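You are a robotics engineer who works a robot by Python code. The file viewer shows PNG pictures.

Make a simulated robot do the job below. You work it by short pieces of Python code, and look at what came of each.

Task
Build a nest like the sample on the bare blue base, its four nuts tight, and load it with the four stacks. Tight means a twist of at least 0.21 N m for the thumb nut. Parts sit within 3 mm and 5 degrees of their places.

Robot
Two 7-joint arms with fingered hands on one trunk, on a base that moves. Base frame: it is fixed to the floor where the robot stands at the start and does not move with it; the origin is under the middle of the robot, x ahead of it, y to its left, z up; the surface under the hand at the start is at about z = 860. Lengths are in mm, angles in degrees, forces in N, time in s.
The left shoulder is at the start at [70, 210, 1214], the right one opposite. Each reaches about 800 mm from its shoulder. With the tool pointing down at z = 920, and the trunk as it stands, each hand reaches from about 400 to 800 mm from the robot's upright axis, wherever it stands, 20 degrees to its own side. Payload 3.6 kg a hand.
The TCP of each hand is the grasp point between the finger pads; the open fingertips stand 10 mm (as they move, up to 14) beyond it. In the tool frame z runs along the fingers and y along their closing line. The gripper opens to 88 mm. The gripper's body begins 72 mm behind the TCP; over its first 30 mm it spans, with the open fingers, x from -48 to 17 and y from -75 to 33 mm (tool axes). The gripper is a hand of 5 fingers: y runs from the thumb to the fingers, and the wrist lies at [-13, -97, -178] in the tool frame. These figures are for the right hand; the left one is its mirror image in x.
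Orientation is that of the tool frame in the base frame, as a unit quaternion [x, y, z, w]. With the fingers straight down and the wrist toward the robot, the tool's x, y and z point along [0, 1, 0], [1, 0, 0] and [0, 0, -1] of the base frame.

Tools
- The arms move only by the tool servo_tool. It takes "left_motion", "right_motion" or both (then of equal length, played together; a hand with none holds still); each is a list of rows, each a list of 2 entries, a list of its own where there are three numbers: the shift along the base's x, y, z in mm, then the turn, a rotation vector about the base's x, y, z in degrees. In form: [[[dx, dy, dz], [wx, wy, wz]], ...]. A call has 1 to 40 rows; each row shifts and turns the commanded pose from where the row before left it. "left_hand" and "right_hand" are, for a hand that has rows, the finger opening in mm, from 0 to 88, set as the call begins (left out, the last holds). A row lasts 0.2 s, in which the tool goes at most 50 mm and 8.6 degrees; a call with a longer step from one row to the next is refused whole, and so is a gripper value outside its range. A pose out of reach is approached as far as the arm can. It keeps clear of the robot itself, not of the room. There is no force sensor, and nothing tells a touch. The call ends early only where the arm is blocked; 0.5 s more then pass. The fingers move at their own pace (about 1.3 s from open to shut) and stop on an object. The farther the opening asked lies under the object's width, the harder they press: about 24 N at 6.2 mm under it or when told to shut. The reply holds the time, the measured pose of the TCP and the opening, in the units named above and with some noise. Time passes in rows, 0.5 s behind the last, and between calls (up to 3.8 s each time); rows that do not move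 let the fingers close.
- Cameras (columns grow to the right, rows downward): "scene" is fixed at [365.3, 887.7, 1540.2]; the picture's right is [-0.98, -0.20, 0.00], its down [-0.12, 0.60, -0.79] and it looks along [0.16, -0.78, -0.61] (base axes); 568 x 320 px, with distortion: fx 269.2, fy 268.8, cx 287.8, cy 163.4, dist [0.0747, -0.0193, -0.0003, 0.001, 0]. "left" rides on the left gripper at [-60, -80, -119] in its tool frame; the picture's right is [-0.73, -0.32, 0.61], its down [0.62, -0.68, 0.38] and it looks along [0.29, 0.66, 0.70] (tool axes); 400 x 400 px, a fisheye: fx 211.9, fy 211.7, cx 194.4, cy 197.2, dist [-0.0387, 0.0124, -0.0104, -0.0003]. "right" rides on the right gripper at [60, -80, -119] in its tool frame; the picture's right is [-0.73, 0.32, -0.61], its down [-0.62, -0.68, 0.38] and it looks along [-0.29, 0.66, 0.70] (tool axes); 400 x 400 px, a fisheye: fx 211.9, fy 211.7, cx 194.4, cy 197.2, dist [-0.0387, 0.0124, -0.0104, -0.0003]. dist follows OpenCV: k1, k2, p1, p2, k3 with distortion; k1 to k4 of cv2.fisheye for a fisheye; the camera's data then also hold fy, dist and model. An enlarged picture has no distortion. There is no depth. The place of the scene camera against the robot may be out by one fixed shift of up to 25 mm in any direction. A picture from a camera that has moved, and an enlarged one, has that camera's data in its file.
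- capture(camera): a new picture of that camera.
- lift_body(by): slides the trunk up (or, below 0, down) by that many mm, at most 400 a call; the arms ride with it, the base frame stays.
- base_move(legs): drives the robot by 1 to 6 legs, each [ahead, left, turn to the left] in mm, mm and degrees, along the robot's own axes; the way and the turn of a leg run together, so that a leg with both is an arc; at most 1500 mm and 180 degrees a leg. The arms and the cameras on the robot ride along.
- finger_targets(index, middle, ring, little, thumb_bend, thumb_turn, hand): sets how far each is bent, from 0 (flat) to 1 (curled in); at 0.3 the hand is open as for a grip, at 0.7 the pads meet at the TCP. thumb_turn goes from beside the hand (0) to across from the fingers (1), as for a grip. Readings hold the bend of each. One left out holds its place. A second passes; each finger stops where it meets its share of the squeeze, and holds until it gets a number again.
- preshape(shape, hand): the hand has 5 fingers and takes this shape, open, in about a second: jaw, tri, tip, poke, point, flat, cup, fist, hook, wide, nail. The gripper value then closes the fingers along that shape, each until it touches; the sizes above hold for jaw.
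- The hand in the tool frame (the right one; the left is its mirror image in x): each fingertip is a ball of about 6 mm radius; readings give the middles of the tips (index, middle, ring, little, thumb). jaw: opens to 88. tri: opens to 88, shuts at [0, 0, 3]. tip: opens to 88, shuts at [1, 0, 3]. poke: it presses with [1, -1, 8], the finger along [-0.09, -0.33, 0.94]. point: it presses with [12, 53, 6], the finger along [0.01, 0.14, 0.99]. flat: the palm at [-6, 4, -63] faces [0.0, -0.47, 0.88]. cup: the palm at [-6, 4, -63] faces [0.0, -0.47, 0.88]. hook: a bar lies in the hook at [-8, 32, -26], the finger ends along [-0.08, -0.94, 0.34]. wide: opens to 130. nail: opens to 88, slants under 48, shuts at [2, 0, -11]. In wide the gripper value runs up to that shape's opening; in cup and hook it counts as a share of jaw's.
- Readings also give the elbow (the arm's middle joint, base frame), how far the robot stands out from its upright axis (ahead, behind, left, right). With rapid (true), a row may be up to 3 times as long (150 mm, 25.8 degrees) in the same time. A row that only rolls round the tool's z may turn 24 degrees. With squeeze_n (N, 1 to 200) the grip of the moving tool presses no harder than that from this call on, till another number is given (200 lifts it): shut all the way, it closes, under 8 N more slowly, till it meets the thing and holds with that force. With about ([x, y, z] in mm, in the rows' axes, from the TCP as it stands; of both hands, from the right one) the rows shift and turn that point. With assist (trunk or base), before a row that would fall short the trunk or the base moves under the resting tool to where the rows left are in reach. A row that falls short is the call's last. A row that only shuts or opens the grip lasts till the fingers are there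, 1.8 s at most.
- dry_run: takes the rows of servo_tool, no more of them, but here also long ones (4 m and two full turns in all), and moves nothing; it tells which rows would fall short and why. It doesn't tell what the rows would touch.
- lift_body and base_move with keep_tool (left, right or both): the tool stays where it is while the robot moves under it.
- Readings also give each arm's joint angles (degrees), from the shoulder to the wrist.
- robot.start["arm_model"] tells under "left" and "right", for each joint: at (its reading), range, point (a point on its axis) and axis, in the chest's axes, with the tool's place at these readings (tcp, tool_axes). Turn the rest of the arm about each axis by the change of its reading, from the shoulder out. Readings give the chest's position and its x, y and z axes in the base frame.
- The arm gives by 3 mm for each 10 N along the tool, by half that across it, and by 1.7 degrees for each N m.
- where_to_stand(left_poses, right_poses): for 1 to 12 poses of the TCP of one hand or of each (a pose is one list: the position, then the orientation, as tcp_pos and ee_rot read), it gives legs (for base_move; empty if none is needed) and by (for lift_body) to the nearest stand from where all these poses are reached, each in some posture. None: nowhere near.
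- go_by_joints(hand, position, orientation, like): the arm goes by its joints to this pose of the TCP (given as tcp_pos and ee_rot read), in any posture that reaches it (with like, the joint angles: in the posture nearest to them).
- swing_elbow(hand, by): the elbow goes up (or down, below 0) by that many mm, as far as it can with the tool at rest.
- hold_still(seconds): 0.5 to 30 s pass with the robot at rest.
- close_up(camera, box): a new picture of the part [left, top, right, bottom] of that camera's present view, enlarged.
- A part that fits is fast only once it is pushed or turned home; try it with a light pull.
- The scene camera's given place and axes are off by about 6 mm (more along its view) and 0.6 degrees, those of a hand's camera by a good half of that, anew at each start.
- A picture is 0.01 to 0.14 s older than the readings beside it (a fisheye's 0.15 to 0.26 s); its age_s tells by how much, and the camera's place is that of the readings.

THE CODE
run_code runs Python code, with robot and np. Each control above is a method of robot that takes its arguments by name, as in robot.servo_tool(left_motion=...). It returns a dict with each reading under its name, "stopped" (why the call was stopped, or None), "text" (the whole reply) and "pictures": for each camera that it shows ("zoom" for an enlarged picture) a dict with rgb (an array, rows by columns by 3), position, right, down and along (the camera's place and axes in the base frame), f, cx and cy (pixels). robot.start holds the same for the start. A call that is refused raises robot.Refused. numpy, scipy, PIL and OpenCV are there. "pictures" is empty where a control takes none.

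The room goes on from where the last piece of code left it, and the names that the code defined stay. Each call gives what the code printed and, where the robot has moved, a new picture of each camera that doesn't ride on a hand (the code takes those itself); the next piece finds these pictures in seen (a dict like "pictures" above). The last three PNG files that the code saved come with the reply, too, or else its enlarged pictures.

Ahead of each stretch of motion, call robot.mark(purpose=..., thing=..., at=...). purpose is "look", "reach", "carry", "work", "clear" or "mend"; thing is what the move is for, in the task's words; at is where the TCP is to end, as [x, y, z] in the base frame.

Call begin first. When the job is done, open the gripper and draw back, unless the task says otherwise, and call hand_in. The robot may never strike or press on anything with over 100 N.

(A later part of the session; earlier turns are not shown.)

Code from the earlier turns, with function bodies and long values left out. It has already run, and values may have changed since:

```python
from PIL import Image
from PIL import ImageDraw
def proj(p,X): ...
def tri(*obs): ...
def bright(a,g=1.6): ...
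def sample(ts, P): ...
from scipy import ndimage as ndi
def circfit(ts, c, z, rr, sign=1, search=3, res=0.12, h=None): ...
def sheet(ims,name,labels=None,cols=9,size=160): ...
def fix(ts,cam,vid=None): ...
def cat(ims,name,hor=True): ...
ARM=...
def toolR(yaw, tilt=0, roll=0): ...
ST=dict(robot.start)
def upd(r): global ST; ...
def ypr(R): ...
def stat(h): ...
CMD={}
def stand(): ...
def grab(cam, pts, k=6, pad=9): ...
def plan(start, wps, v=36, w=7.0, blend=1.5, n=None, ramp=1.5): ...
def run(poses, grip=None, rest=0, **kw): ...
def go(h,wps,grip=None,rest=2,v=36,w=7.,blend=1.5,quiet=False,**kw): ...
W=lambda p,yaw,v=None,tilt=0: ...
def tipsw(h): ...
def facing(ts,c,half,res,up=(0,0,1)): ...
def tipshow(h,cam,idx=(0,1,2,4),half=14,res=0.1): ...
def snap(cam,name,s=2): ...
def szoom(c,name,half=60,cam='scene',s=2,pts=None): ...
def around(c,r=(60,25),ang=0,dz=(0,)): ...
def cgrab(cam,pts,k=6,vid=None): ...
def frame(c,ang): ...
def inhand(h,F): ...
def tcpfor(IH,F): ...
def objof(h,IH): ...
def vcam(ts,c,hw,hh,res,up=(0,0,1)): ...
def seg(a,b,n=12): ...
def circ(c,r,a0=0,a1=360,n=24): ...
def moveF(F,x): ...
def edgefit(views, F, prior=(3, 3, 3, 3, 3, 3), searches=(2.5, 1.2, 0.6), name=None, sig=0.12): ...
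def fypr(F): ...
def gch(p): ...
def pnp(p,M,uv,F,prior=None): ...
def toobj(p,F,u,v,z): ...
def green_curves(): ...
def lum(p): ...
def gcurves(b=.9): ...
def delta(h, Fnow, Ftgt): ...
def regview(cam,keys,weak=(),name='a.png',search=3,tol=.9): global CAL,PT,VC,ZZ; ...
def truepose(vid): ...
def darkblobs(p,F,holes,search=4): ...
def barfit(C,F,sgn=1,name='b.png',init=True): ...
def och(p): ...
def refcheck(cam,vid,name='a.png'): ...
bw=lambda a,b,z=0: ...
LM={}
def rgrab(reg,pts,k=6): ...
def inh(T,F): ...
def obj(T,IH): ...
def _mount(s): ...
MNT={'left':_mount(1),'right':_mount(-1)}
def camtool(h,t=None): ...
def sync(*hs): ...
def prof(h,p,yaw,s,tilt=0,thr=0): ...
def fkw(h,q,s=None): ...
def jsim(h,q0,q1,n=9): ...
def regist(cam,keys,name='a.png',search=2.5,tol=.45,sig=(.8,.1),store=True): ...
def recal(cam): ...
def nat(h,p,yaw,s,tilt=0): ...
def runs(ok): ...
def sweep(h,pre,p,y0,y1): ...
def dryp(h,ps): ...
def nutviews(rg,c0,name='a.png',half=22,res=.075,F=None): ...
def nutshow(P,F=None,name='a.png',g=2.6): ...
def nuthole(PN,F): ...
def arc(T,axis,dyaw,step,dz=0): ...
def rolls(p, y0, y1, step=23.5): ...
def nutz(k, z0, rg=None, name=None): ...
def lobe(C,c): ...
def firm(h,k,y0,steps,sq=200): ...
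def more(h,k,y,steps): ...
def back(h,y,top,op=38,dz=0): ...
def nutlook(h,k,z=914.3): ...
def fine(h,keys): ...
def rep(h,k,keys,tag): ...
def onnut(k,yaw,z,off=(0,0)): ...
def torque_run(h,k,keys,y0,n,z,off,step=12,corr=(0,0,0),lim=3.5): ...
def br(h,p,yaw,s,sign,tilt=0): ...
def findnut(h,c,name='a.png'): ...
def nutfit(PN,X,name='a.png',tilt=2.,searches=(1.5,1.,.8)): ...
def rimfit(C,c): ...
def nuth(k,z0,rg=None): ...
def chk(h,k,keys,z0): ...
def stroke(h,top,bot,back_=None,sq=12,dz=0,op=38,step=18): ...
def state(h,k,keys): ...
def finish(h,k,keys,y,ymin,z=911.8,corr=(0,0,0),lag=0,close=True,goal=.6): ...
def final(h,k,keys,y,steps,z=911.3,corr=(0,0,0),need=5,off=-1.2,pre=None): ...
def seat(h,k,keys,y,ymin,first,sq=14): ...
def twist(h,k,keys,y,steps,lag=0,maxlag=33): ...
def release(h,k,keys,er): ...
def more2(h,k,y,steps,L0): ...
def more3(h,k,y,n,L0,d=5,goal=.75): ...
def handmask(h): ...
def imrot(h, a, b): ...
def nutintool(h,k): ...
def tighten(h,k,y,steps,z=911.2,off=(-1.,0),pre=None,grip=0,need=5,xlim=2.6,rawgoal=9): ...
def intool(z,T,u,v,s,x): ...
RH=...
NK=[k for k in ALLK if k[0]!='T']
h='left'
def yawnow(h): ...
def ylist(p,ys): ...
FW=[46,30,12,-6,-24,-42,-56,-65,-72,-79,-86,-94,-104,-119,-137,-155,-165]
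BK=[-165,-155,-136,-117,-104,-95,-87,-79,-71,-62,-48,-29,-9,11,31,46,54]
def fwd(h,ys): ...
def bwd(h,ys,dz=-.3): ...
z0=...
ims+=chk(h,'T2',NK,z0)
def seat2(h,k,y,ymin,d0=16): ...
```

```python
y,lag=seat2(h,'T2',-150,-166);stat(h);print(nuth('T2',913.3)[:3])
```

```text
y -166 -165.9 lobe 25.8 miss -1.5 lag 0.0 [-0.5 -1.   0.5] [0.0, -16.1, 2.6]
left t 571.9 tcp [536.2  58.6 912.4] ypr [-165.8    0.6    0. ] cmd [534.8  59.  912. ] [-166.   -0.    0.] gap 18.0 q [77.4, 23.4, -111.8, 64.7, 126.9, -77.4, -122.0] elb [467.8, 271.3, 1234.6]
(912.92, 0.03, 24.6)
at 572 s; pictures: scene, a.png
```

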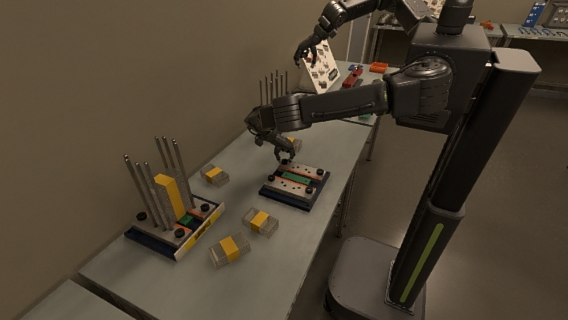

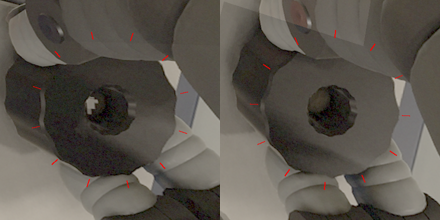

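```python
p=CMD[h][0]+[0,0,.2]
run({h:[CMD[h]]+ylist(p,[-166,-158,-144,-130,-122])},{h:38},rest=0);stat(h)
r=upd(robot.swing_elbow(hand='left',by=1190-ST['left_elbow'][2]));stat(h)
ps=rolls(p,-122,-20,18);print(dryp(h,ps));run({h:ps},rest=1);stat(h)
assert abs(yawnow(h)+20)<2
q,ph,dP=nutintool(h,'T2');print('nut in tool',q,ph,dP)
run({h:[CMD[h]]},{h:0},squeeze_n=14)
y,lag=seat2(h,'T2',-20,-116);stat(h);print(nuth('T2',913.3)[:3])
```

```text
left t 574.6 tcp [536.   58.6 912.9] ypr [-121.7    0.4    0.2] cmd [534.8  59.  912.2] [-122.   -0.    0.] gap 37.5 q [79.0, 37.1, -114.6, 82.7, 129.7, -46.2, -87.8] elb [457.1, 343.6, 1246.4]
left t 575.7 tcp [536.1  58.9 912.9] ypr [-121.8    0.5    0.3] cmd [534.8  59.  912.2] [-122.   -0.    0.] gap 37.5 q [62.9, 39.9, -88.8, 82.9, 109.6, -58.3, -79.3] elb [432.3, 360.8, 1193.5]
every row is in reach
left t 578.6 tcp [535.7  58.4 912.8] ypr [-19.7   0.3   0.2] cmd [534.8  59.  912.2] [-20.  -0.   0.] gap 37.5 q [42.6, 43.0, -76.2, 113.8, 16.1, -69.9, 70.1] elb [380.4, 388.2, 1130.2]
nut in tool [ 0.5  0.  -0.2] 26.2005986002278 [-0.   0.7  0. ]
y -36 -35.5 lobe 22.2 miss 11.9 lag 11.9 [ 0.9  1.  -0.7] [-2.2, -18.6, 1.7]
left t 581.2 tcp [536.3  60.4 912.8] ypr [-35.3   0.4   0.5] cmd [534.8  59.  912.2] [-36.  -0.   0.] gap 18.6 q [46.8, 47.0, -80.0, 112.9, 23.5, -56.7, 56.1] elb [385.0, 405.2, 1151.7]
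(913.0, 0.06, 23.0)
at 581 s; pictures: scene, a.png
```

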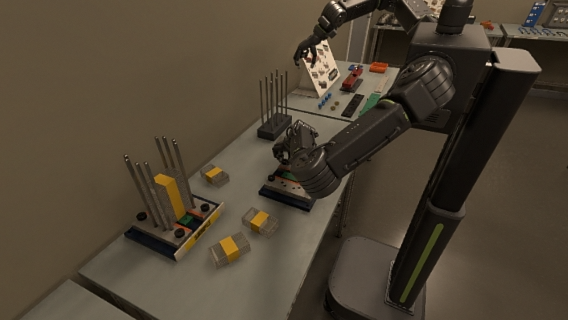

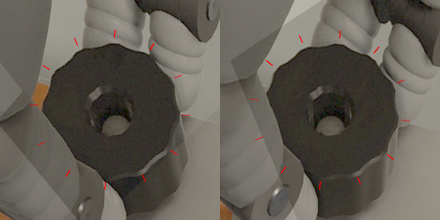

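```python
run({h:[CMD[h]]*2},{h:40},rest=0)
y=tighten(h,'T2',-31,[20,10,8,6],z=911.2,off=(-1.,0),need=6.5);stat(h)
```

```text
nut in tool [-1.2 -0.2 -2.1] map shift [-2.5 -0.2  0. ]
nut in tool [-0.7  0.2 -1.8] corr [-0.3 -0.1 -0.1] phase 23.766814286270126 raw 0.01
gap 16.2 [[-7.9, 15.0, 4.0], [7.6, 14.9, 2.6], [1.1, -17.4, 2.2]]
y -51 moved 5.2 raw 0.29 nut in tool [-1.4  0.5 -2.2] [[-13.7, 11.8, 3.5], [10.3, 13.9, 3.2], [-3.2, -16.9, 2.4]]
y -61 moved 15.5 raw 0.29 nut in tool [-0.3 -0.8 -2.5] [[-2.9, 16.1, 3.4], [7.0, 15.6, 2.5], [-2.0, -16.6, 2.2]]
moved 15.0 release move (tool) [ 1.7 -0.7  0.1] [-0.01, -0.0, -0.07] => torque 0.04 (pictures) -0.01 (readings)
left t 590.4 tcp [535.6  61.6 911.4] ypr [-60.7   0.3   0.3] cmd [535.1  59.8 911.1] [-61.  -0.   0.] gap 41.5 q [55.5, 50.1, -87.8, 107.3, 46.8, -38.3, 22.2] elb [398.0, 412.6, 1187.1]
at 590 s; pictures: scene, a.png
```

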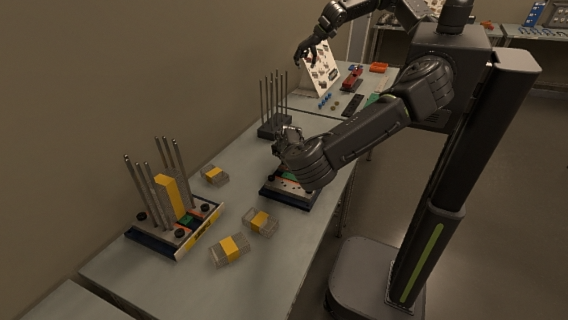

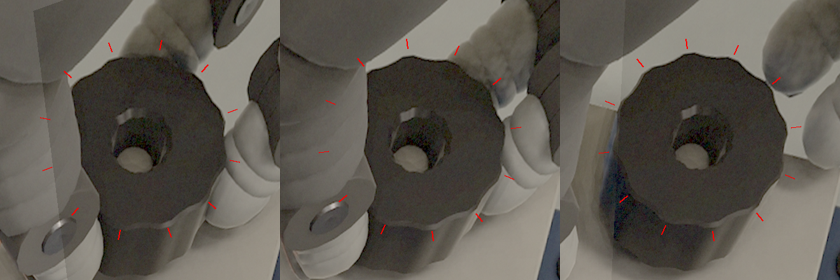

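```python
y=tighten(h,'T2',-76,[14,8,8,6,6],z=911.2,off=(-1.,0),need=12,rawgoal=.9);stat(h)
```

```text
nut in tool [-1.1 -0.7 -2.3] map shift [0.2 1.4 0. ]
nut in tool [-1.2  0.3 -1.6] corr [-0.3  0.7  0.1] phase 23.884479779891137 raw 0.09
gap 17.5 [[-7.5, 15.3, 3.3], [8.2, 14.4, 2.5], [1.2, -16.9, 3.8]]
y -90 moved 0.5 raw 0.29 nut in tool [-1.1  0.6 -1.4] [[-6.3, 16.7, 3.9], [8.1, 14.3, 2.8], [-2.9, -16.1, 2.7]]
y -98 moved 1.8 raw 0.41 nut in tool [-2.2 -0.1 -2.3] [[-5.6, 16.3, 3.4], [8.1, 14.3, 2.8], [-5.0, -15.7, 1.4]]
y -106 moved 10.0 raw 0.72 nut in tool [-2.4  0.2 -2.5] [[-10.6, 14.7, 3.7], [8.1, 14.3, 2.8], [-4.7, -16.3, 0.9]]
y -112 moved 14.7 raw 0.84 nut in tool [-1.1  0.7 -2. ] [[-11.7, 13.9, 4.9], [8.1, 14.3, 2.8], [-3.5, -16.3, 2.3]]
moved 13.8 release move (tool) [ 0.7 -1.1  0.3] [0.04, 0.02, -0.86] => torque 0.50 (pictures) 0.41 (readings)
left t 599.2 tcp [536.   61.  910.6] ypr [-111.8    0.4    0.2] cmd [535.1  59.7 911.3] [-112.   -0.    0.] gap 42.6 q [64.4, 42.6, -92.6, 87.1, 108.6, -49.6, -69.5] elb [428.5, 370.6, 1199.5]
at 599 s; pictures: scene, a.png
```

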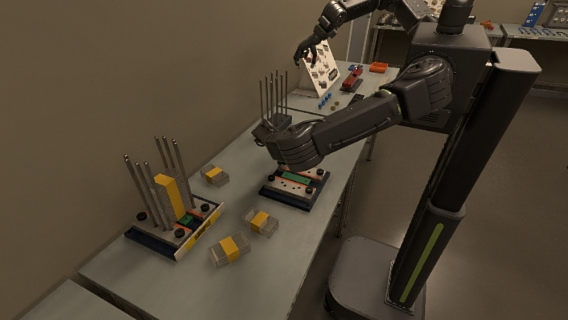

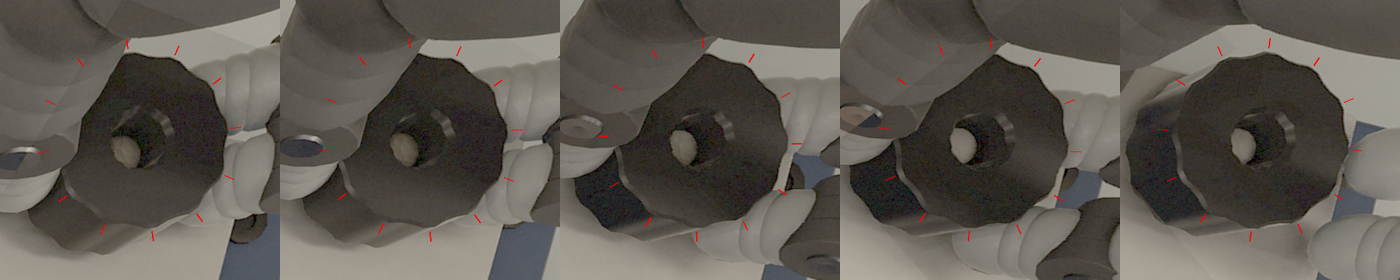

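```python
p=CMD[h][0];T=onnut('T4',-110,911.2,(-1,0))
wps=[W(p+[0,0,26],-112,16),W(T[0]+[0,0,28],-110),W(T[0]+[0,0,20],-110,14)]
ps=plan(CMD[h],wps);print(dryp(h,ps+[T]+[onnut('T4',y,911.2,(-1,0)) for y in range(-118,-165,-8)]))
robot.mark(purpose='reach',thing='thumb nut',at=[float(x) for x in T[0]])
run({h:ps},rest=2);stat(h);q,ph,dP=nutintool(h,'T4');print('nut in tool',q,ph,dP);print(nuth('T4',913.3)[:3]);snap('left','c.png')
```

```text
every row is in reach
left t 601.4 tcp [393.1  96.8 931.8] ypr [-109.8    0.4    0.2] cmd [392.   95.5 931.2] [-110.   -0.    0.] gap 42.2 q [62.6, 59.8, -100.5, 123.4, 82.6, -38.4, -40.5] elb [385.5, 452.7, 1222.3]
nut in tool [-2.1 -1.  16.7] 6.687217035612026 [-0.9  0.7  0. ]
(914.02, 2.41, 10.1)
at 601 s; pictures: scene, c.png
```

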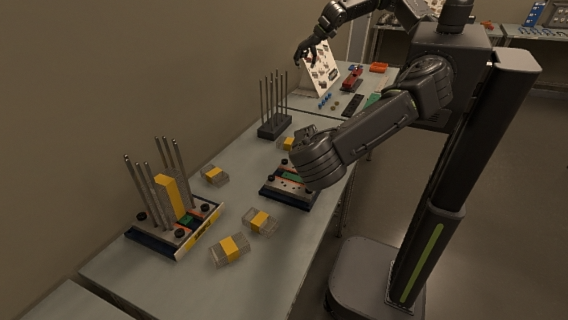

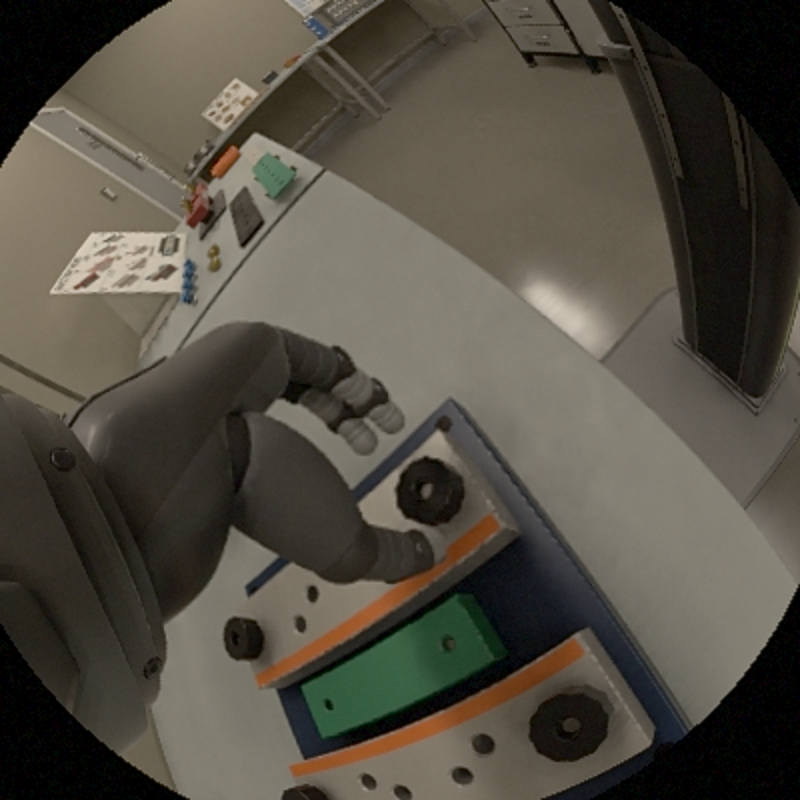

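```python
CMD[h]=(CMD[h][0]+CMD[h][1]@np.array([1.1,1.,0])+[0,0,.3],CMD[h][1])
robot.mark(purpose='work',thing='thumb nut',at=[392,95.5,911.2])
T=onnut('T4',-108,911.2,(-1,0))
y=tighten(h,'T4',-108,[14,8,8,6,6],z=911.2,off=(-1.,0),pre=[(T[0]+[0,0,13],T[1]),(T[0]+[0,0,4],T[1])],need=12,rawgoal=.8);stat(h)
```

```text
nut in tool [ 1.   1.  -1.9] map shift [-1.   0.2  0. ]
nut in tool [-1.   0.6 -2.4] corr [ 1.6 -1.6 -0.2] phase 25.173995358078173 raw 0.07
gap 17.9 [[-8.9, 15.6, 4.3], [6.5, 14.9, 3.2], [-0.5, -17.0, 2.7]]
y -122 moved 0.4 raw 0.36 nut in tool [-1.1  0.7 -1.6] [[-6.2, 16.1, 4.3], [10.2, 13.0, 2.2], [-2.1, -16.8, 1.2]]
y -130 moved 0.5 raw 0.61 nut in tool [-2.   0.2 -2.1] [[-5.2, 16.1, 4.1], [8.9, 12.0, 2.0], [-3.6, -17.7, 1.9]]
y -138 moved 1.9 raw 0.88 nut in tool [-2.6 -0.2 -2.9] [[-11.2, 14.2, 4.2], [8.9, 12.6, 2.6], [-3.8, -15.9, 1.9]]
moved 1.8 release move (tool) [ 0.1 -0.6  0. ] [0.01, -0.01, -0.64] => torque 0.37 (pictures) 0.43 (readings)
left t 610.7 tcp [392.6  96.7 910.3] ypr [-137.8    0.3   -0.1] cmd [393.3  93.5 911. ] [-138.   -0.    0.] gap 42.5 q [64.0, 50.8, -101.1, 111.9, 100.6, -52.4, -75.8] elb [408.1, 414.8, 1204.1]
at 611 s; pictures: scene, a.png
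```

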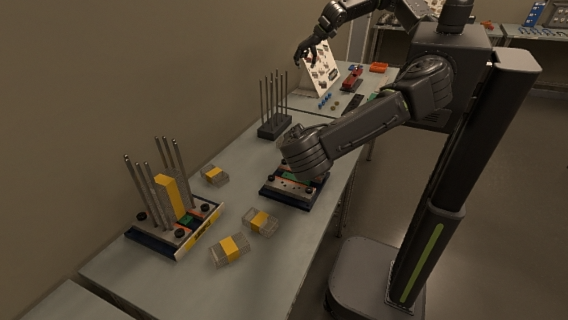

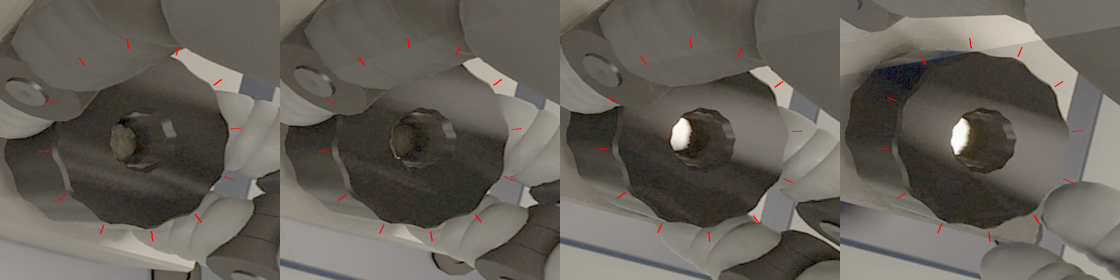

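```python
s=stand();SC=fix([robot.capture(camera='scene')['pictures']['scene']],'scene')[0];o=SC['position']
def segd(a,b,c,d):
    t=np.linspace(0,1,40)[:,None];P=a+t*(b-a);Q_=c+np.linspace(0,1,200)[:,None]*(d-c);return np.linalg.norm(P[:,None]-Q_[None],axis=2).min()
def camat(h,T):
    c=dict(robot.capture(camera=h)['pictures'][h]) if 0 else dict(CAM0[h]);R=MNT[h][1]@T[1].T;c['position']=T[0]+T[1]@MNT[h][0];c['right'],c['down'],c['along']=R;return c
CAM0={k:robot.capture(camera=k)['pictures'][k] for k in('left','right')}
HK=['R1','R2','R3','R4','L1','L2','L3','L4'];HP=np.array([LM[k][0] for k in HK])
for p,y in[((380,330,940),-14),((380,330,940),-60),((340,330,940),-60),((340,300,940),-60),((330,280,940),-70),((330,260,950),-80),((350,400,930),-40),((400,420,920),-30)]:
    m,q,E=br('left',p,y,s,-1)
    if q is None: print(p,y,'none');continue
    _,_,ps=fkw('left',q);T=W(p,y);Wr=T[0]+T[1]@ARM['left']['wt']
    dd=[min(segd(a,b,o,x) for x in HP) for a,b in((ps[1],E),(E,Wr),(Wr,T[0]))]
    uv=proj(camat('left',T),HP)*2;print(p,y,round(m),E.round(0),np.round(dd),uv.min(0).round(0),uv.max(0).round(0))
```

```text
(380, 330, 940) -14 3 [ 283.  527. 1362.] [135. 117.  89.] [476. 108.] [632. 216.]
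(380, 330, 940) -60 15 [  57.  479. 1144.] [300.  72.  72.] [305. 195.] [399. 315.]
(340, 330, 940) -60 11 [ 299.  512. 1396.] [150.  99. 109.] [274. 214.] [361. 331.]
(340, 300, 940) -60 7 [ 286.  522. 1378.] [144. 104. 104.] [267. 236.] [356. 362.]
(330, 280, 940) -70 6 [ 289.  523. 1370.] [136.  99.  99.] [235. 292.] [312. 427.]
(330, 260, 950) -80 5 [ 278.  530. 1360.] [138.  83.  83.] [230. 352.] [294. 495.]
(350, 400, 930) -40 15 [ 309.  506. 1397.] [149. 102. 137.] [369. 101.] [472. 188.]
(400, 420, 920) -30 19 [  33.  437. 1111.] [309. 111. 110.] [461.  54.] [582. 129.]
at 611 s; pictures: none, as the robot has not moved
```

```python
p=CMD[h][0];wps=[W(p+[0,0,32],-138,18),W([400,230,965],-95),W([390,385,932],-30)]
ps=plan(CMD[h],wps);print(len(ps),dryp(h,ps))
robot.mark(purpose='clear',thing='thumb nut',at=[390,385,932])
run({h:ps},rest=2);stat(h)
snap('left','a.png');snap('right','b.png');szoom([476,131,900],'c.png',110)
```

```text
19 every row is in reach
left t 615.0 tcp [388.2 386.2 931. ] ypr [-29.6   0.4  -0.1] cmd [390. 385. 932.] [-30.  -0.   0.] gap 42.4 q [85.5, 119.1, -134.0, 128.3, 48.7, -15.6, 11.4] elb [108.0, 547.9, 1300.0]
at 615 s; pictures: scene, a.png, b.png, c.png
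```

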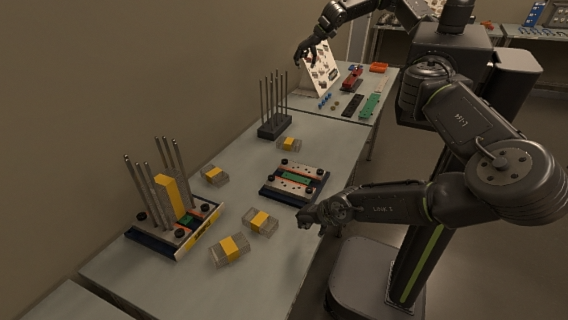

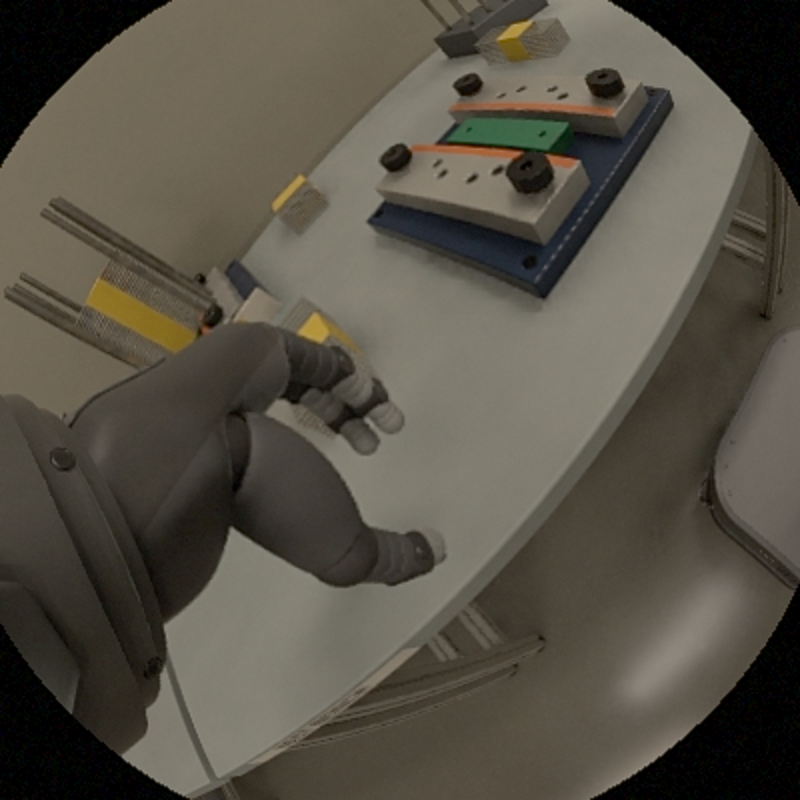

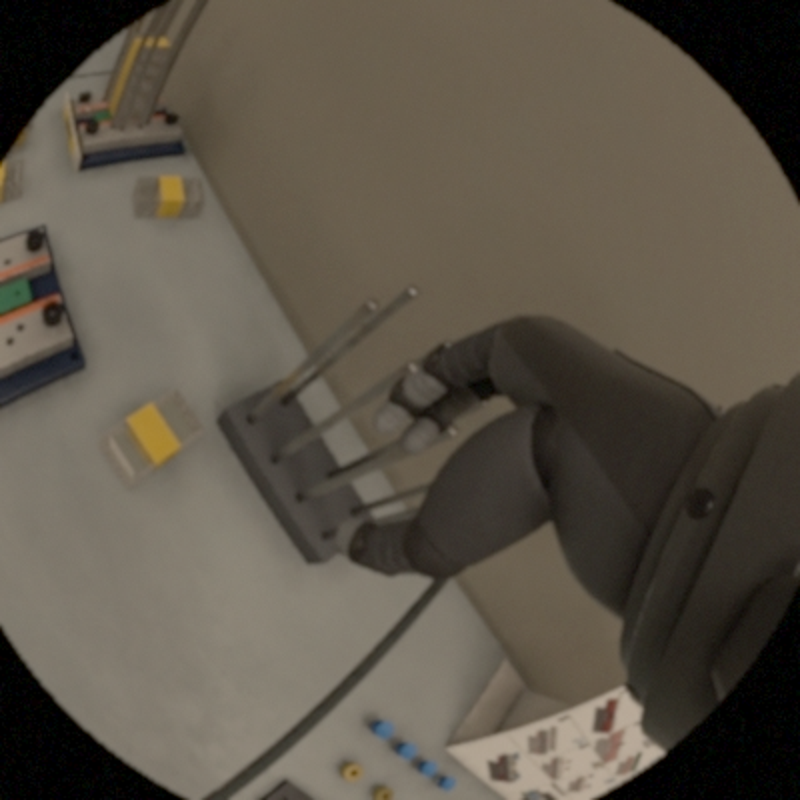

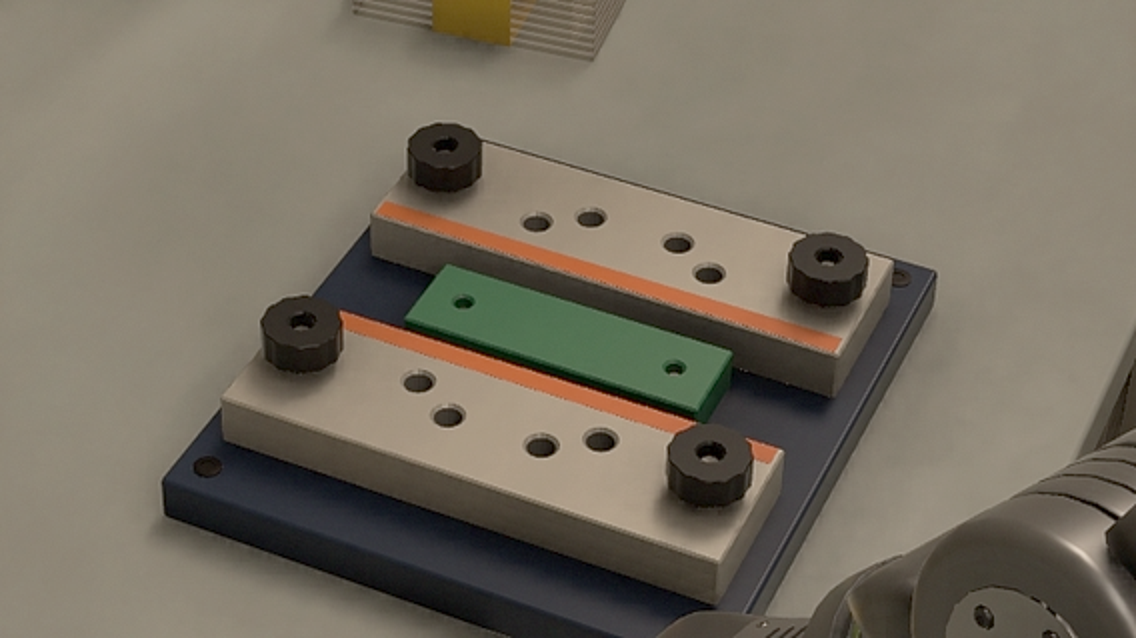

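```python
tops=np.array([[*RH[k],1135] for k in RH])
z1=szoom([646,-250,1125],'a.png',75,pts=tops);z2=szoom([646,-220,1135],'b.png',70,'right',pts=tops);z3=szoom([820,385,1120],'c.png',80)
```

```text
at 615 s; pictures: a.png, b.png, c.png
```

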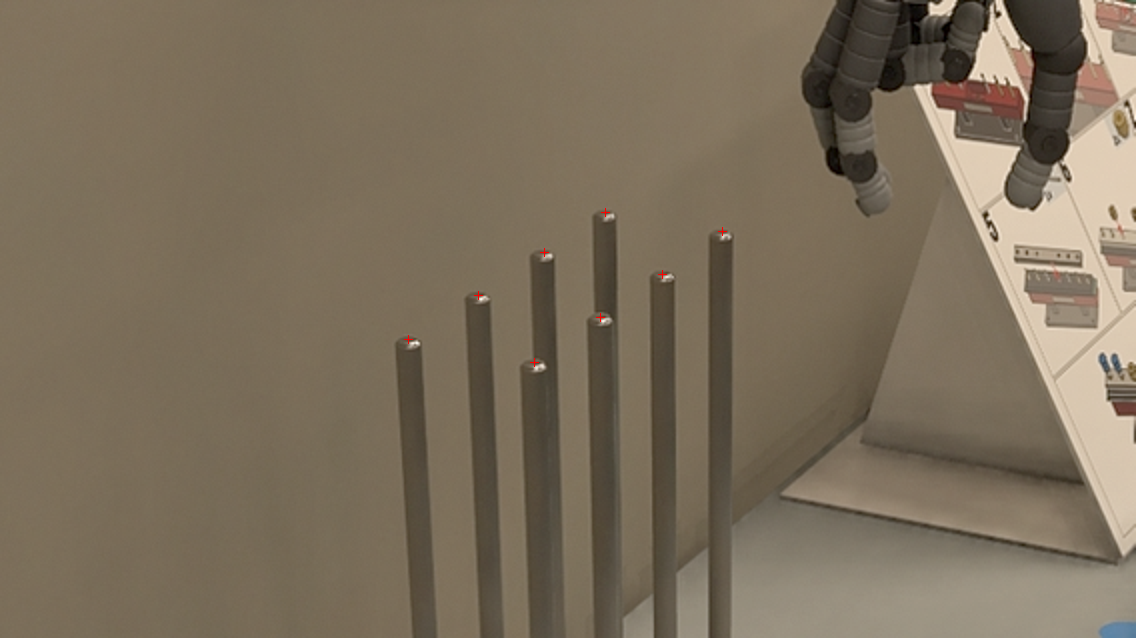

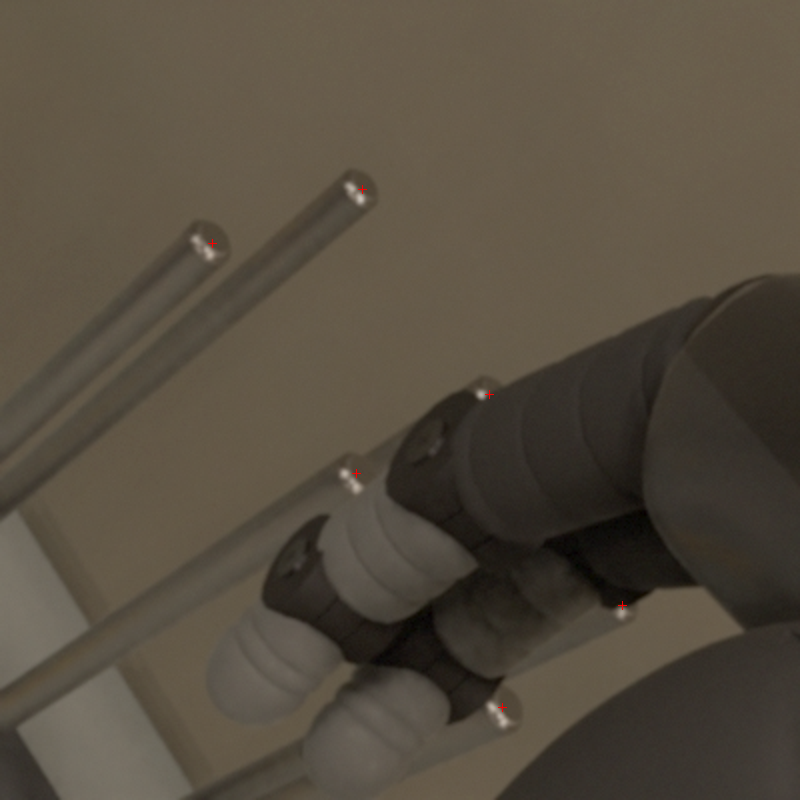

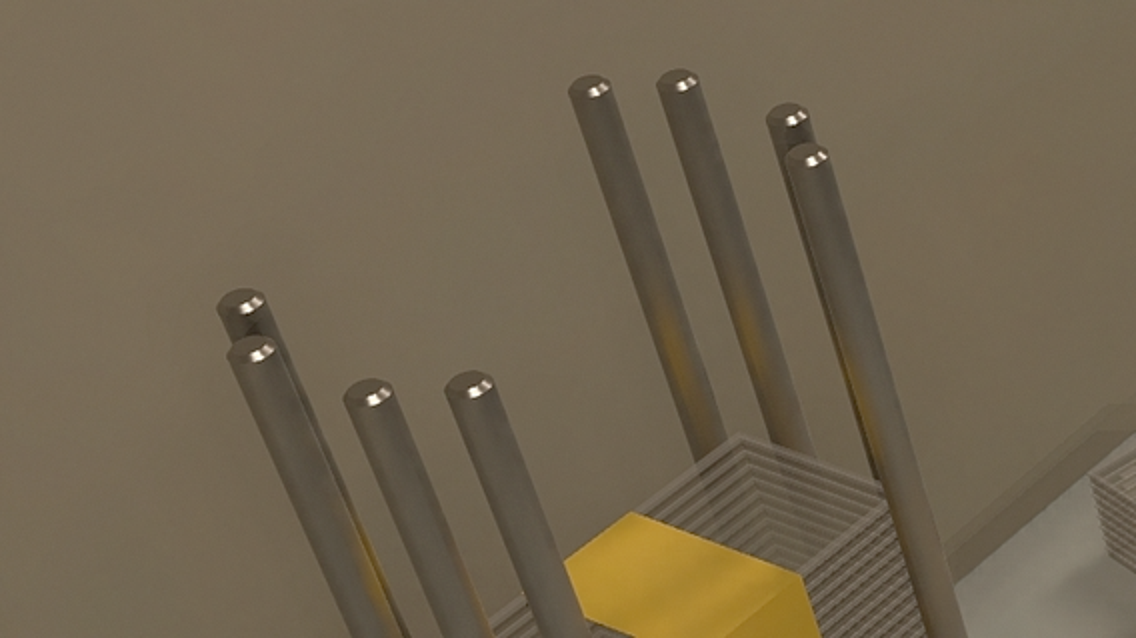

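```python
def strip(ts,A,B,hw,res,s0=0,s1=1,ds=1.):
    # picture of the rod A->B straightened: rows along the rod, columns across (mm, at the rod)
    o=np.array(ts[0]['position']);L=np.linalg.norm(B-A);ss=np.arange(s0*L,s1*L,ds)/L;C=A+ss[:,None]*(B-A);n=np.cross(A-o,B-A);n/=np.linalg.norm(n)
    us=np.arange(-hw,hw+1e-6,res);return sample(ts,C[:,None,:]+us[None,:,None]*n),ss,us,n
def rodviews(A,B,cams,regs=None,s0=0,s1=1,r=8):
    pts=[A+t*(B-A)+d for t in np.linspace(s0,s1,max(3,int(14*(s1-s0)))) for d in([r,0,0],[-r,0,0],[0,r,0],[0,-r,0])]
    return {c:(rgrab(regs[c],pts) if regs and c in regs else cgrab(c,pts)) for c in cams}
def rodfit(V,A,B,search=(3,8),rng=None,name=None,R=5.,prior=(5,20)):
    A=np.array(A,float);B=np.array(B,float);rows=[];ims=[];res=.2
    for c,ts in V.items():
        s0,s1=(rng or {}).get(c,(.1,.98));im,ss,us,n=strip(ts,A,B,max(search)+R+3,res,s0,s1)
        g=ndi.gaussian_filter(np.log(im+8),(1.5,1.5,0));G=np.sqrt(np.linalg.norm(np.gradient(g,axis=1),axis=2));G=np.minimum(G,np.percentile(G,97));k=int(round(R/res))
        S=np.zeros_like(G);S[:,k:-k]=np.sqrt(G[:,:-2*k]*G[:,2*k:])+.25*(G[:,:-2*k]+G[:,2*k:]);best=(-1,)
        ua=np.arange(-search[0],search[0]+.01,.2);ub=np.arange(-search[1],search[1]+.01,.1);sc=np.zeros((len(ua),len(ub)))
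        for i,a in enumerate(ua):
            U=a+(ub[:,None]-a)*ss[None];sc[i]=ndi.map_coordinates(S,[np.broadcast_to(np.arange(len(ss)),U.shape),(U-us[0])/res],order=1).mean(1)
        i,j=np.unravel_index(sc.argmax(),sc.shape);a,b=ua[i],ub[j];rows.append((c,n,a,b,s0,s1,sc.max()/np.median(sc)))
        if name:
            im2,s2,u2,_=strip(ts,A,B,14,.15,-.04,1.05,.45);I=Image.fromarray(bright(im2,1.8));d=ImageDraw.Draw(I)
            for t in range(0,len(s2),9):
                for e in(-R,R): d.point(((a+(b-a)*s2[t]+e+14)/.15,t),fill=(255,0,0))
            for t in(0,1): y=np.argmin(abs(s2-t));d.line([0,y,12,y],fill=(0,255,0))
            ims.append(I)
    M=[];y=[]
    for c,n,a,b,s0,s1,qu in rows:
        w=1/{'scene':.3,'left':.2,'right':.25}[c]
        for t in(s0,s1): M.append(w*np.r_[n[:2]*(1-t),n[:2]*t]);y.append(w*(a+(b-a)*t))
    M=np.vstack([M,np.diag([1/prior[0]]*2+[1/prior[1]]*2)]);y=np.r_[y,np.zeros(4)];x=np.linalg.lstsq(M,y,rcond=None)[0]
    if name: cat(ims,name)
    return A+[*x[:2],0],B+[*x[2:],0],[(c,round(a,1),round(b,1),round(float(qu),1),round(float(b-n[:2]@x[2:]),2)) for c,n,a,b,s0,s1,qu in rows]
print(tri((z1,534.5/2-.25,365/2-.25),(z2,210/2-.25,240/2-.25)),tri((z1,408.5/2-.25,341.5/2-.25),(z2,359/2-.25,188/2-.25)))
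A=np.array([*RH['F1'],1135.]);B=A-[0,0,232];V=rodviews(A,B,['scene','right']);print(rodfit(V,A,B,(3,3),name='a.png'))
```

```text
(array([ 640.8, -173.5, 1134.7]), array([0.3, 0.3])) (array([ 689.2, -185.6, 1134.6]), array([0.1, 0.1]))
(array([ 641.1, -174. , 1135. ]), array([ 641.1, -174. ,  903. ]), [('scene', np.float64(0.4), np.float64(0.4), 1.7, -0.0), ('right', np.float64(0.2), np.float64(0.2), 1.5, -0.0)])
at 615 s; pictures: a.png
```

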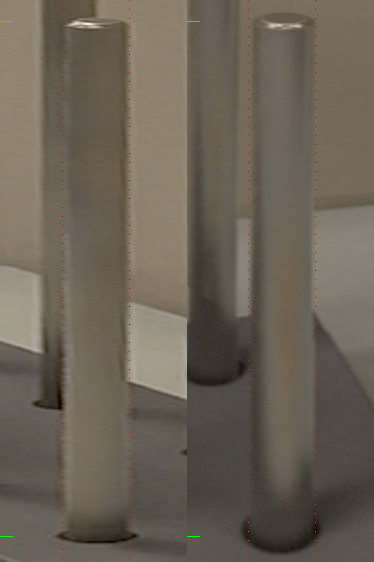

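```python
h='right';sync(h);stat(h)
OFF=np.array([-.6,1.0,0])
def onrod(xy,z,yaw):
    R=toolR(yaw);return (np.array([xy[0],xy[1],z])-R@OFF,R)
RH['F1']=(641,-173.8);RH['B1']=(689.4,-185.7)
T=onrod(RH['F1'],1152,20);wps=[(T[0]+[-15,-5,14],T[1]),T];ps=plan(CMD[h],wps);print(dryp(h,ps+[onrod(RH['F1'],1121,20),onrod(RH['F1'],1190,20)]))
robot.mark(purpose='reach',thing='rod',at=[641,-174,1121])
run({h:ps},{h:26},rest=2);stat(h);print(ST['right_fingertips'])
A=np.array([*RH['F1'],1134.8]);B=A-[0,0,232];V=rodviews(A,B,['scene','right']);A1,B1,inf=rodfit(V,A,B,(3,3),name='a.png',R=4.75);print(A1,B1,inf)
Tm=camtool(h);print(Tm[0],Tm[1].T@(A1-Tm[0]));szoom(A,'b.png',40,'right',pts=[A]);szoom(A+[0,0,15],'c.png',40,pts=[A,Tm[0]])
```

```text
right t 615.0 tcp [ 506.6 -222.6 1193.3] ypr [9.8 0.  0.2] cmd [ 506.6 -224.3 1192.6] [ 9.7  0.1 -0. ] gap 37.3 q [125.7, 54.0, -121.0, 118.3, 81.9, -50.6, 44.8] elb [183.5, -430.6, 1413.2]
every row is in reach
right t 616.8 tcp [ 638.9 -174.1 1151.2] ypr [20.2 -0.3  0.2] cmd [ 639.9 -173.6 1152. ] [20. -0.  0.] gap 25.7 q [108.4, 30.6, -114.2, 83.7, 95.6, -42.5, 20.2] elb [298.0, -357.7, 1382.6]
[[6.0, 18.8, 3.2], [-7.7, 18.6, 3.5], [-20.9, -6.9, -45.3], [-31.2, -6.3, -51.7], [0.1, -19.0, 2.5]]
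[ 640.1 -170.3 1134.8] [ 640.5 -171.6  902.8] [('scene', np.float64(0.0), np.float64(0.1), 1.7, 0.0), ('right', np.float64(3.0), np.float64(1.9), 2.3, -0.0)]
[ 639.7 -171.7 1152.2] [ 1.   0.9 17.4]
at 617 s; pictures: scene, a.png, b.png, c.png
```

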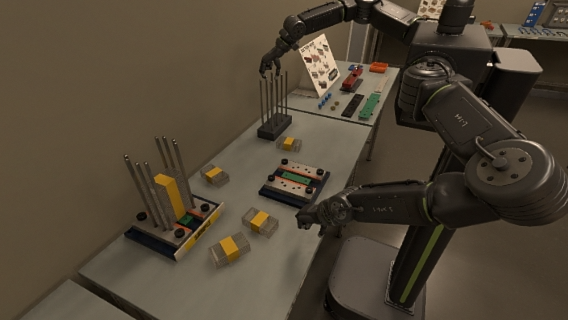

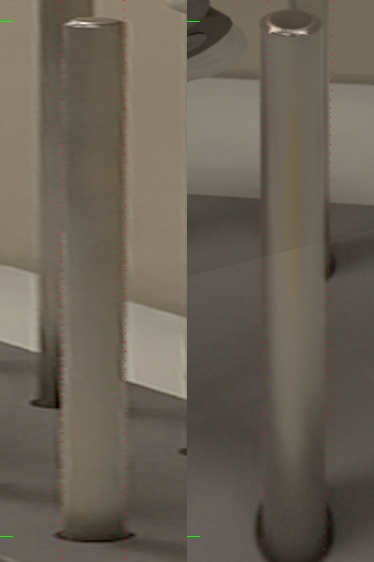

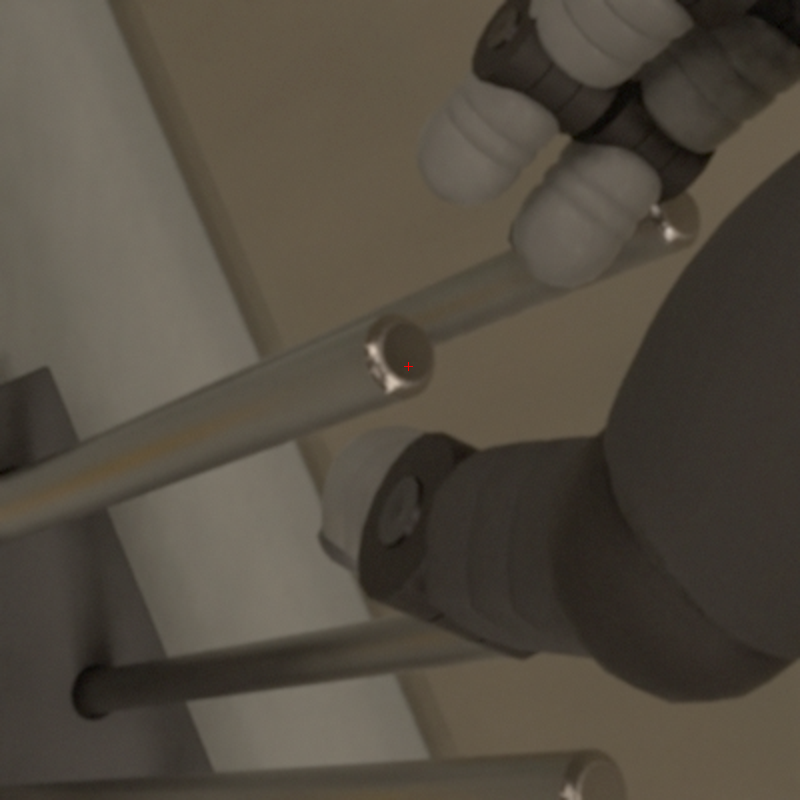

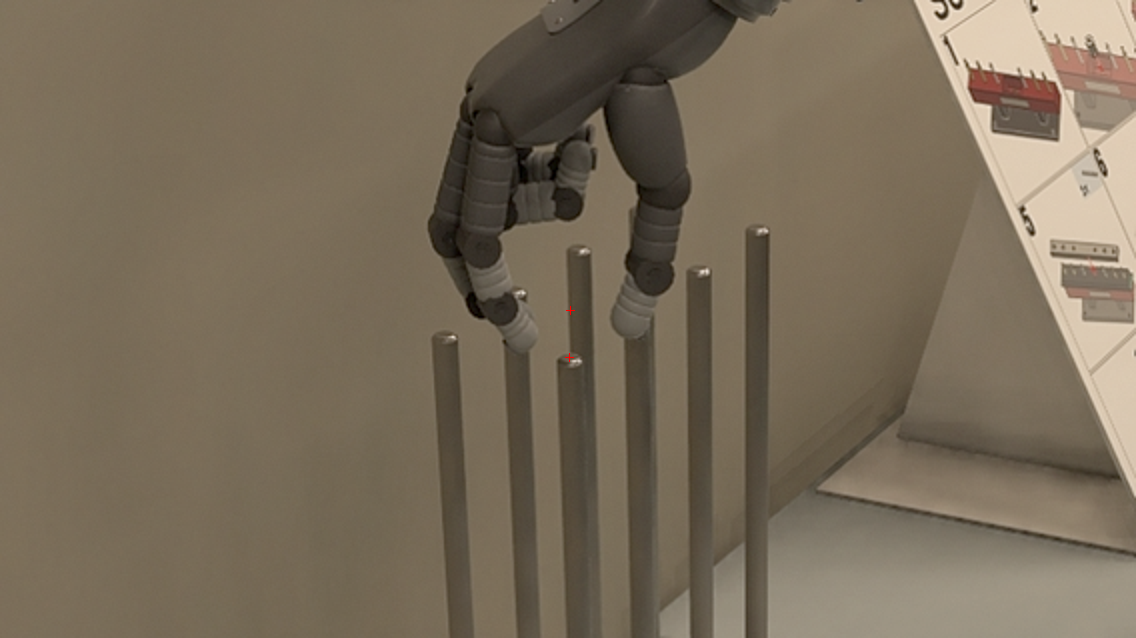

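```python
def topfit(h,c,search=4):
    raw,_=grab(h,around(c,(9,9)));C=fix(raw,h)
    # one camera place for all tiles: the mean of the noisy readings
    T=camtool(h,raw[0]);P,r,s,im=circfit(C[:1],c,c[2],(3.2,3.6),sign=1,search=search,res=.08)
    return T[1].T@(P-T[0]),P,T,r,s,im
ims=[]
for i in range(3):
    q,P,T,r_,s_,im=topfit(h,np.array([*RH['F1'],1134.8]));print(q,P,T[0],r_,s_);ims.append(im)
cat(ims,'a.png')
```

```text
[-1.7  2.  17.4] [ 642.1 -172.5 1134.8] [ 639.7 -171.7 1152.2] 3.2 0.2098771135173504
[-1.7  2.  17.4] [ 642.1 -172.5 1134.8] [ 639.7 -171.7 1152.2] 3.2 0.21205455170270993
[-1.7  2.  17.4] [ 642.1 -172.5 1134.8] [ 639.7 -171.7 1152.2] 3.2 0.21148780418336866
at 617 s; pictures: a.png
```

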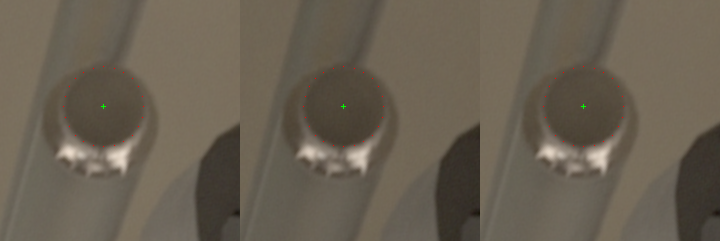

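```python
p=CMD[h][0]+CMD[h][1]@np.array([-.7,.6,0]);p[2]=1121
run({h:plan(CMD[h],[(p,CMD[h][1],14)])},rest=1)
run({h:[CMD[h]]},{h:0},squeeze_n=8);stat(h);print(ST['right_fingertips'])
A=np.array([*RH['F1'],1134.8]);q,P,T,r_,s_,im=topfit(h,A);print(q,P,T[0],s_)
szoom(A-[0,0,12],'b.png',30,'right',pts=[A]);szoom(A,'c.png',40,pts=[A]);im.save('a.png')
```

```text
right t 619.5 tcp [ 640.1 -173.8 1120.4] ypr [20.1 -0.2  0.1] cmd [ 640.7 -174.  1121. ] [20. -0.  0.] gap 2.5 q [105.9, 30.1, -116.4, 83.6, 92.9, -38.7, 21.9] elb [303.3, -351.7, 1369.5]
[[8.5, 5.8, 3.0], [-7.4, 5.9, 2.9], [-21.2, -5.8, -49.2], [-30.8, -5.6, -54.3], [1.5, -7.2, 1.5]]
[  0.2   0.8 -14.3] [ 642.  -172.9 1134.8] [ 641.3 -173.3 1120.5] 0.23276490059132904
at 619 s; pictures: scene, b.png, c.png, a.png
```

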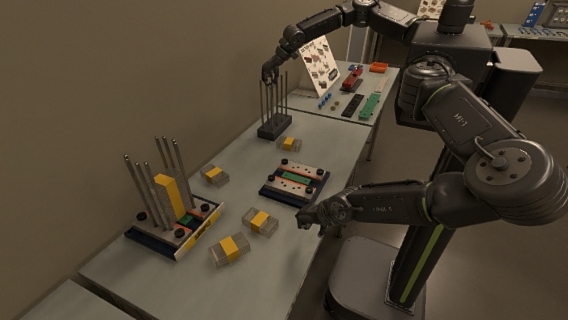

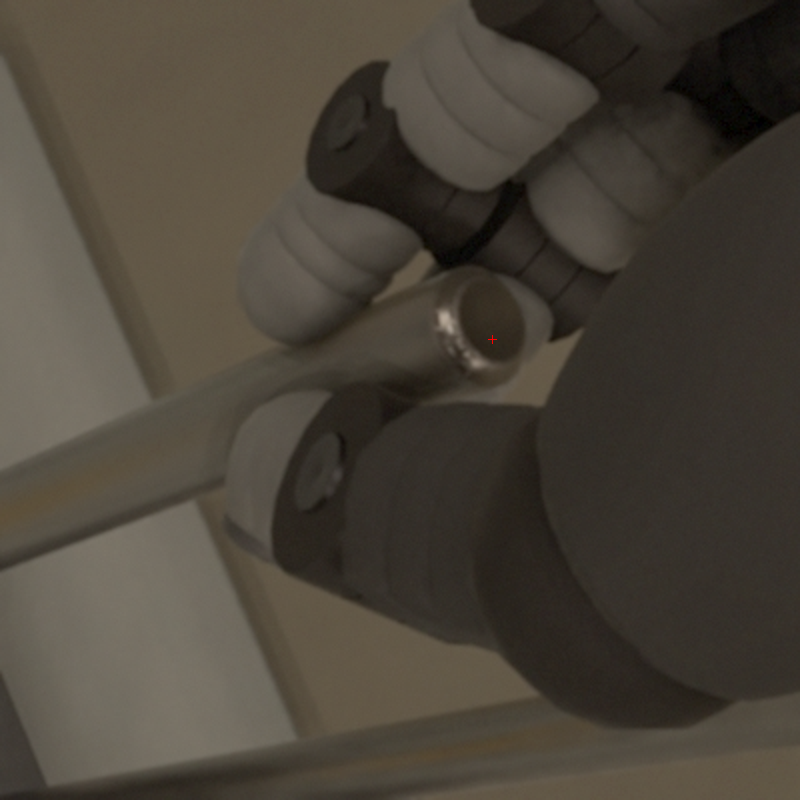

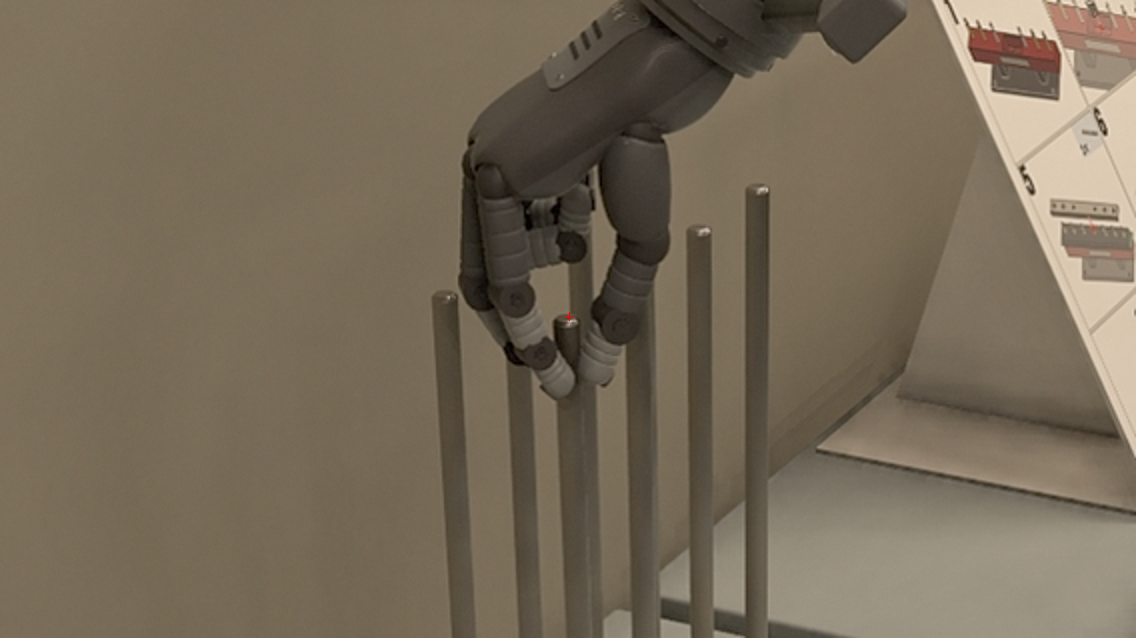

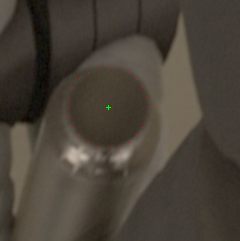

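```python
robot.mark(purpose='carry',thing='rod',at=[507,184,1133])
p=CMD[h][0]+[0,0,24];run({h:plan(CMD[h],[(p,CMD[h][1],10)])},rest=1);stat(h);print(ST['right_fingertips'])
A=np.array([*RH['F1'],1134.8+24]);q,P,T,r_,s_,im=topfit(h,A);print(q,P,T[0],s_);szoom(A,'c.png',40,pts=[A])
```

```text
right t 620.8 tcp [ 639.6 -174.4 1145.2] ypr [20.1 -0.2  0.1] cmd [ 640.7 -174.  1145. ] [20. -0.  0.] gap 2.0 q [107.8, 30.7, -114.6, 83.9, 94.7, -41.7, 20.7] elb [300.9, -356.4, 1379.8]
[[7.6, 7.5, 4.3], [-7.3, 4.4, 2.8], [-20.5, -4.9, -54.9], [-31.2, -5.1, -59.0], [1.5, -7.2, 1.5]]
[  0.    2.4 -12.9] [ 642.7 -174.3 1158.8] [ 640.4 -175.1 1145.9] 0.18972266915769762
at 621 s; pictures: scene, c.png
```

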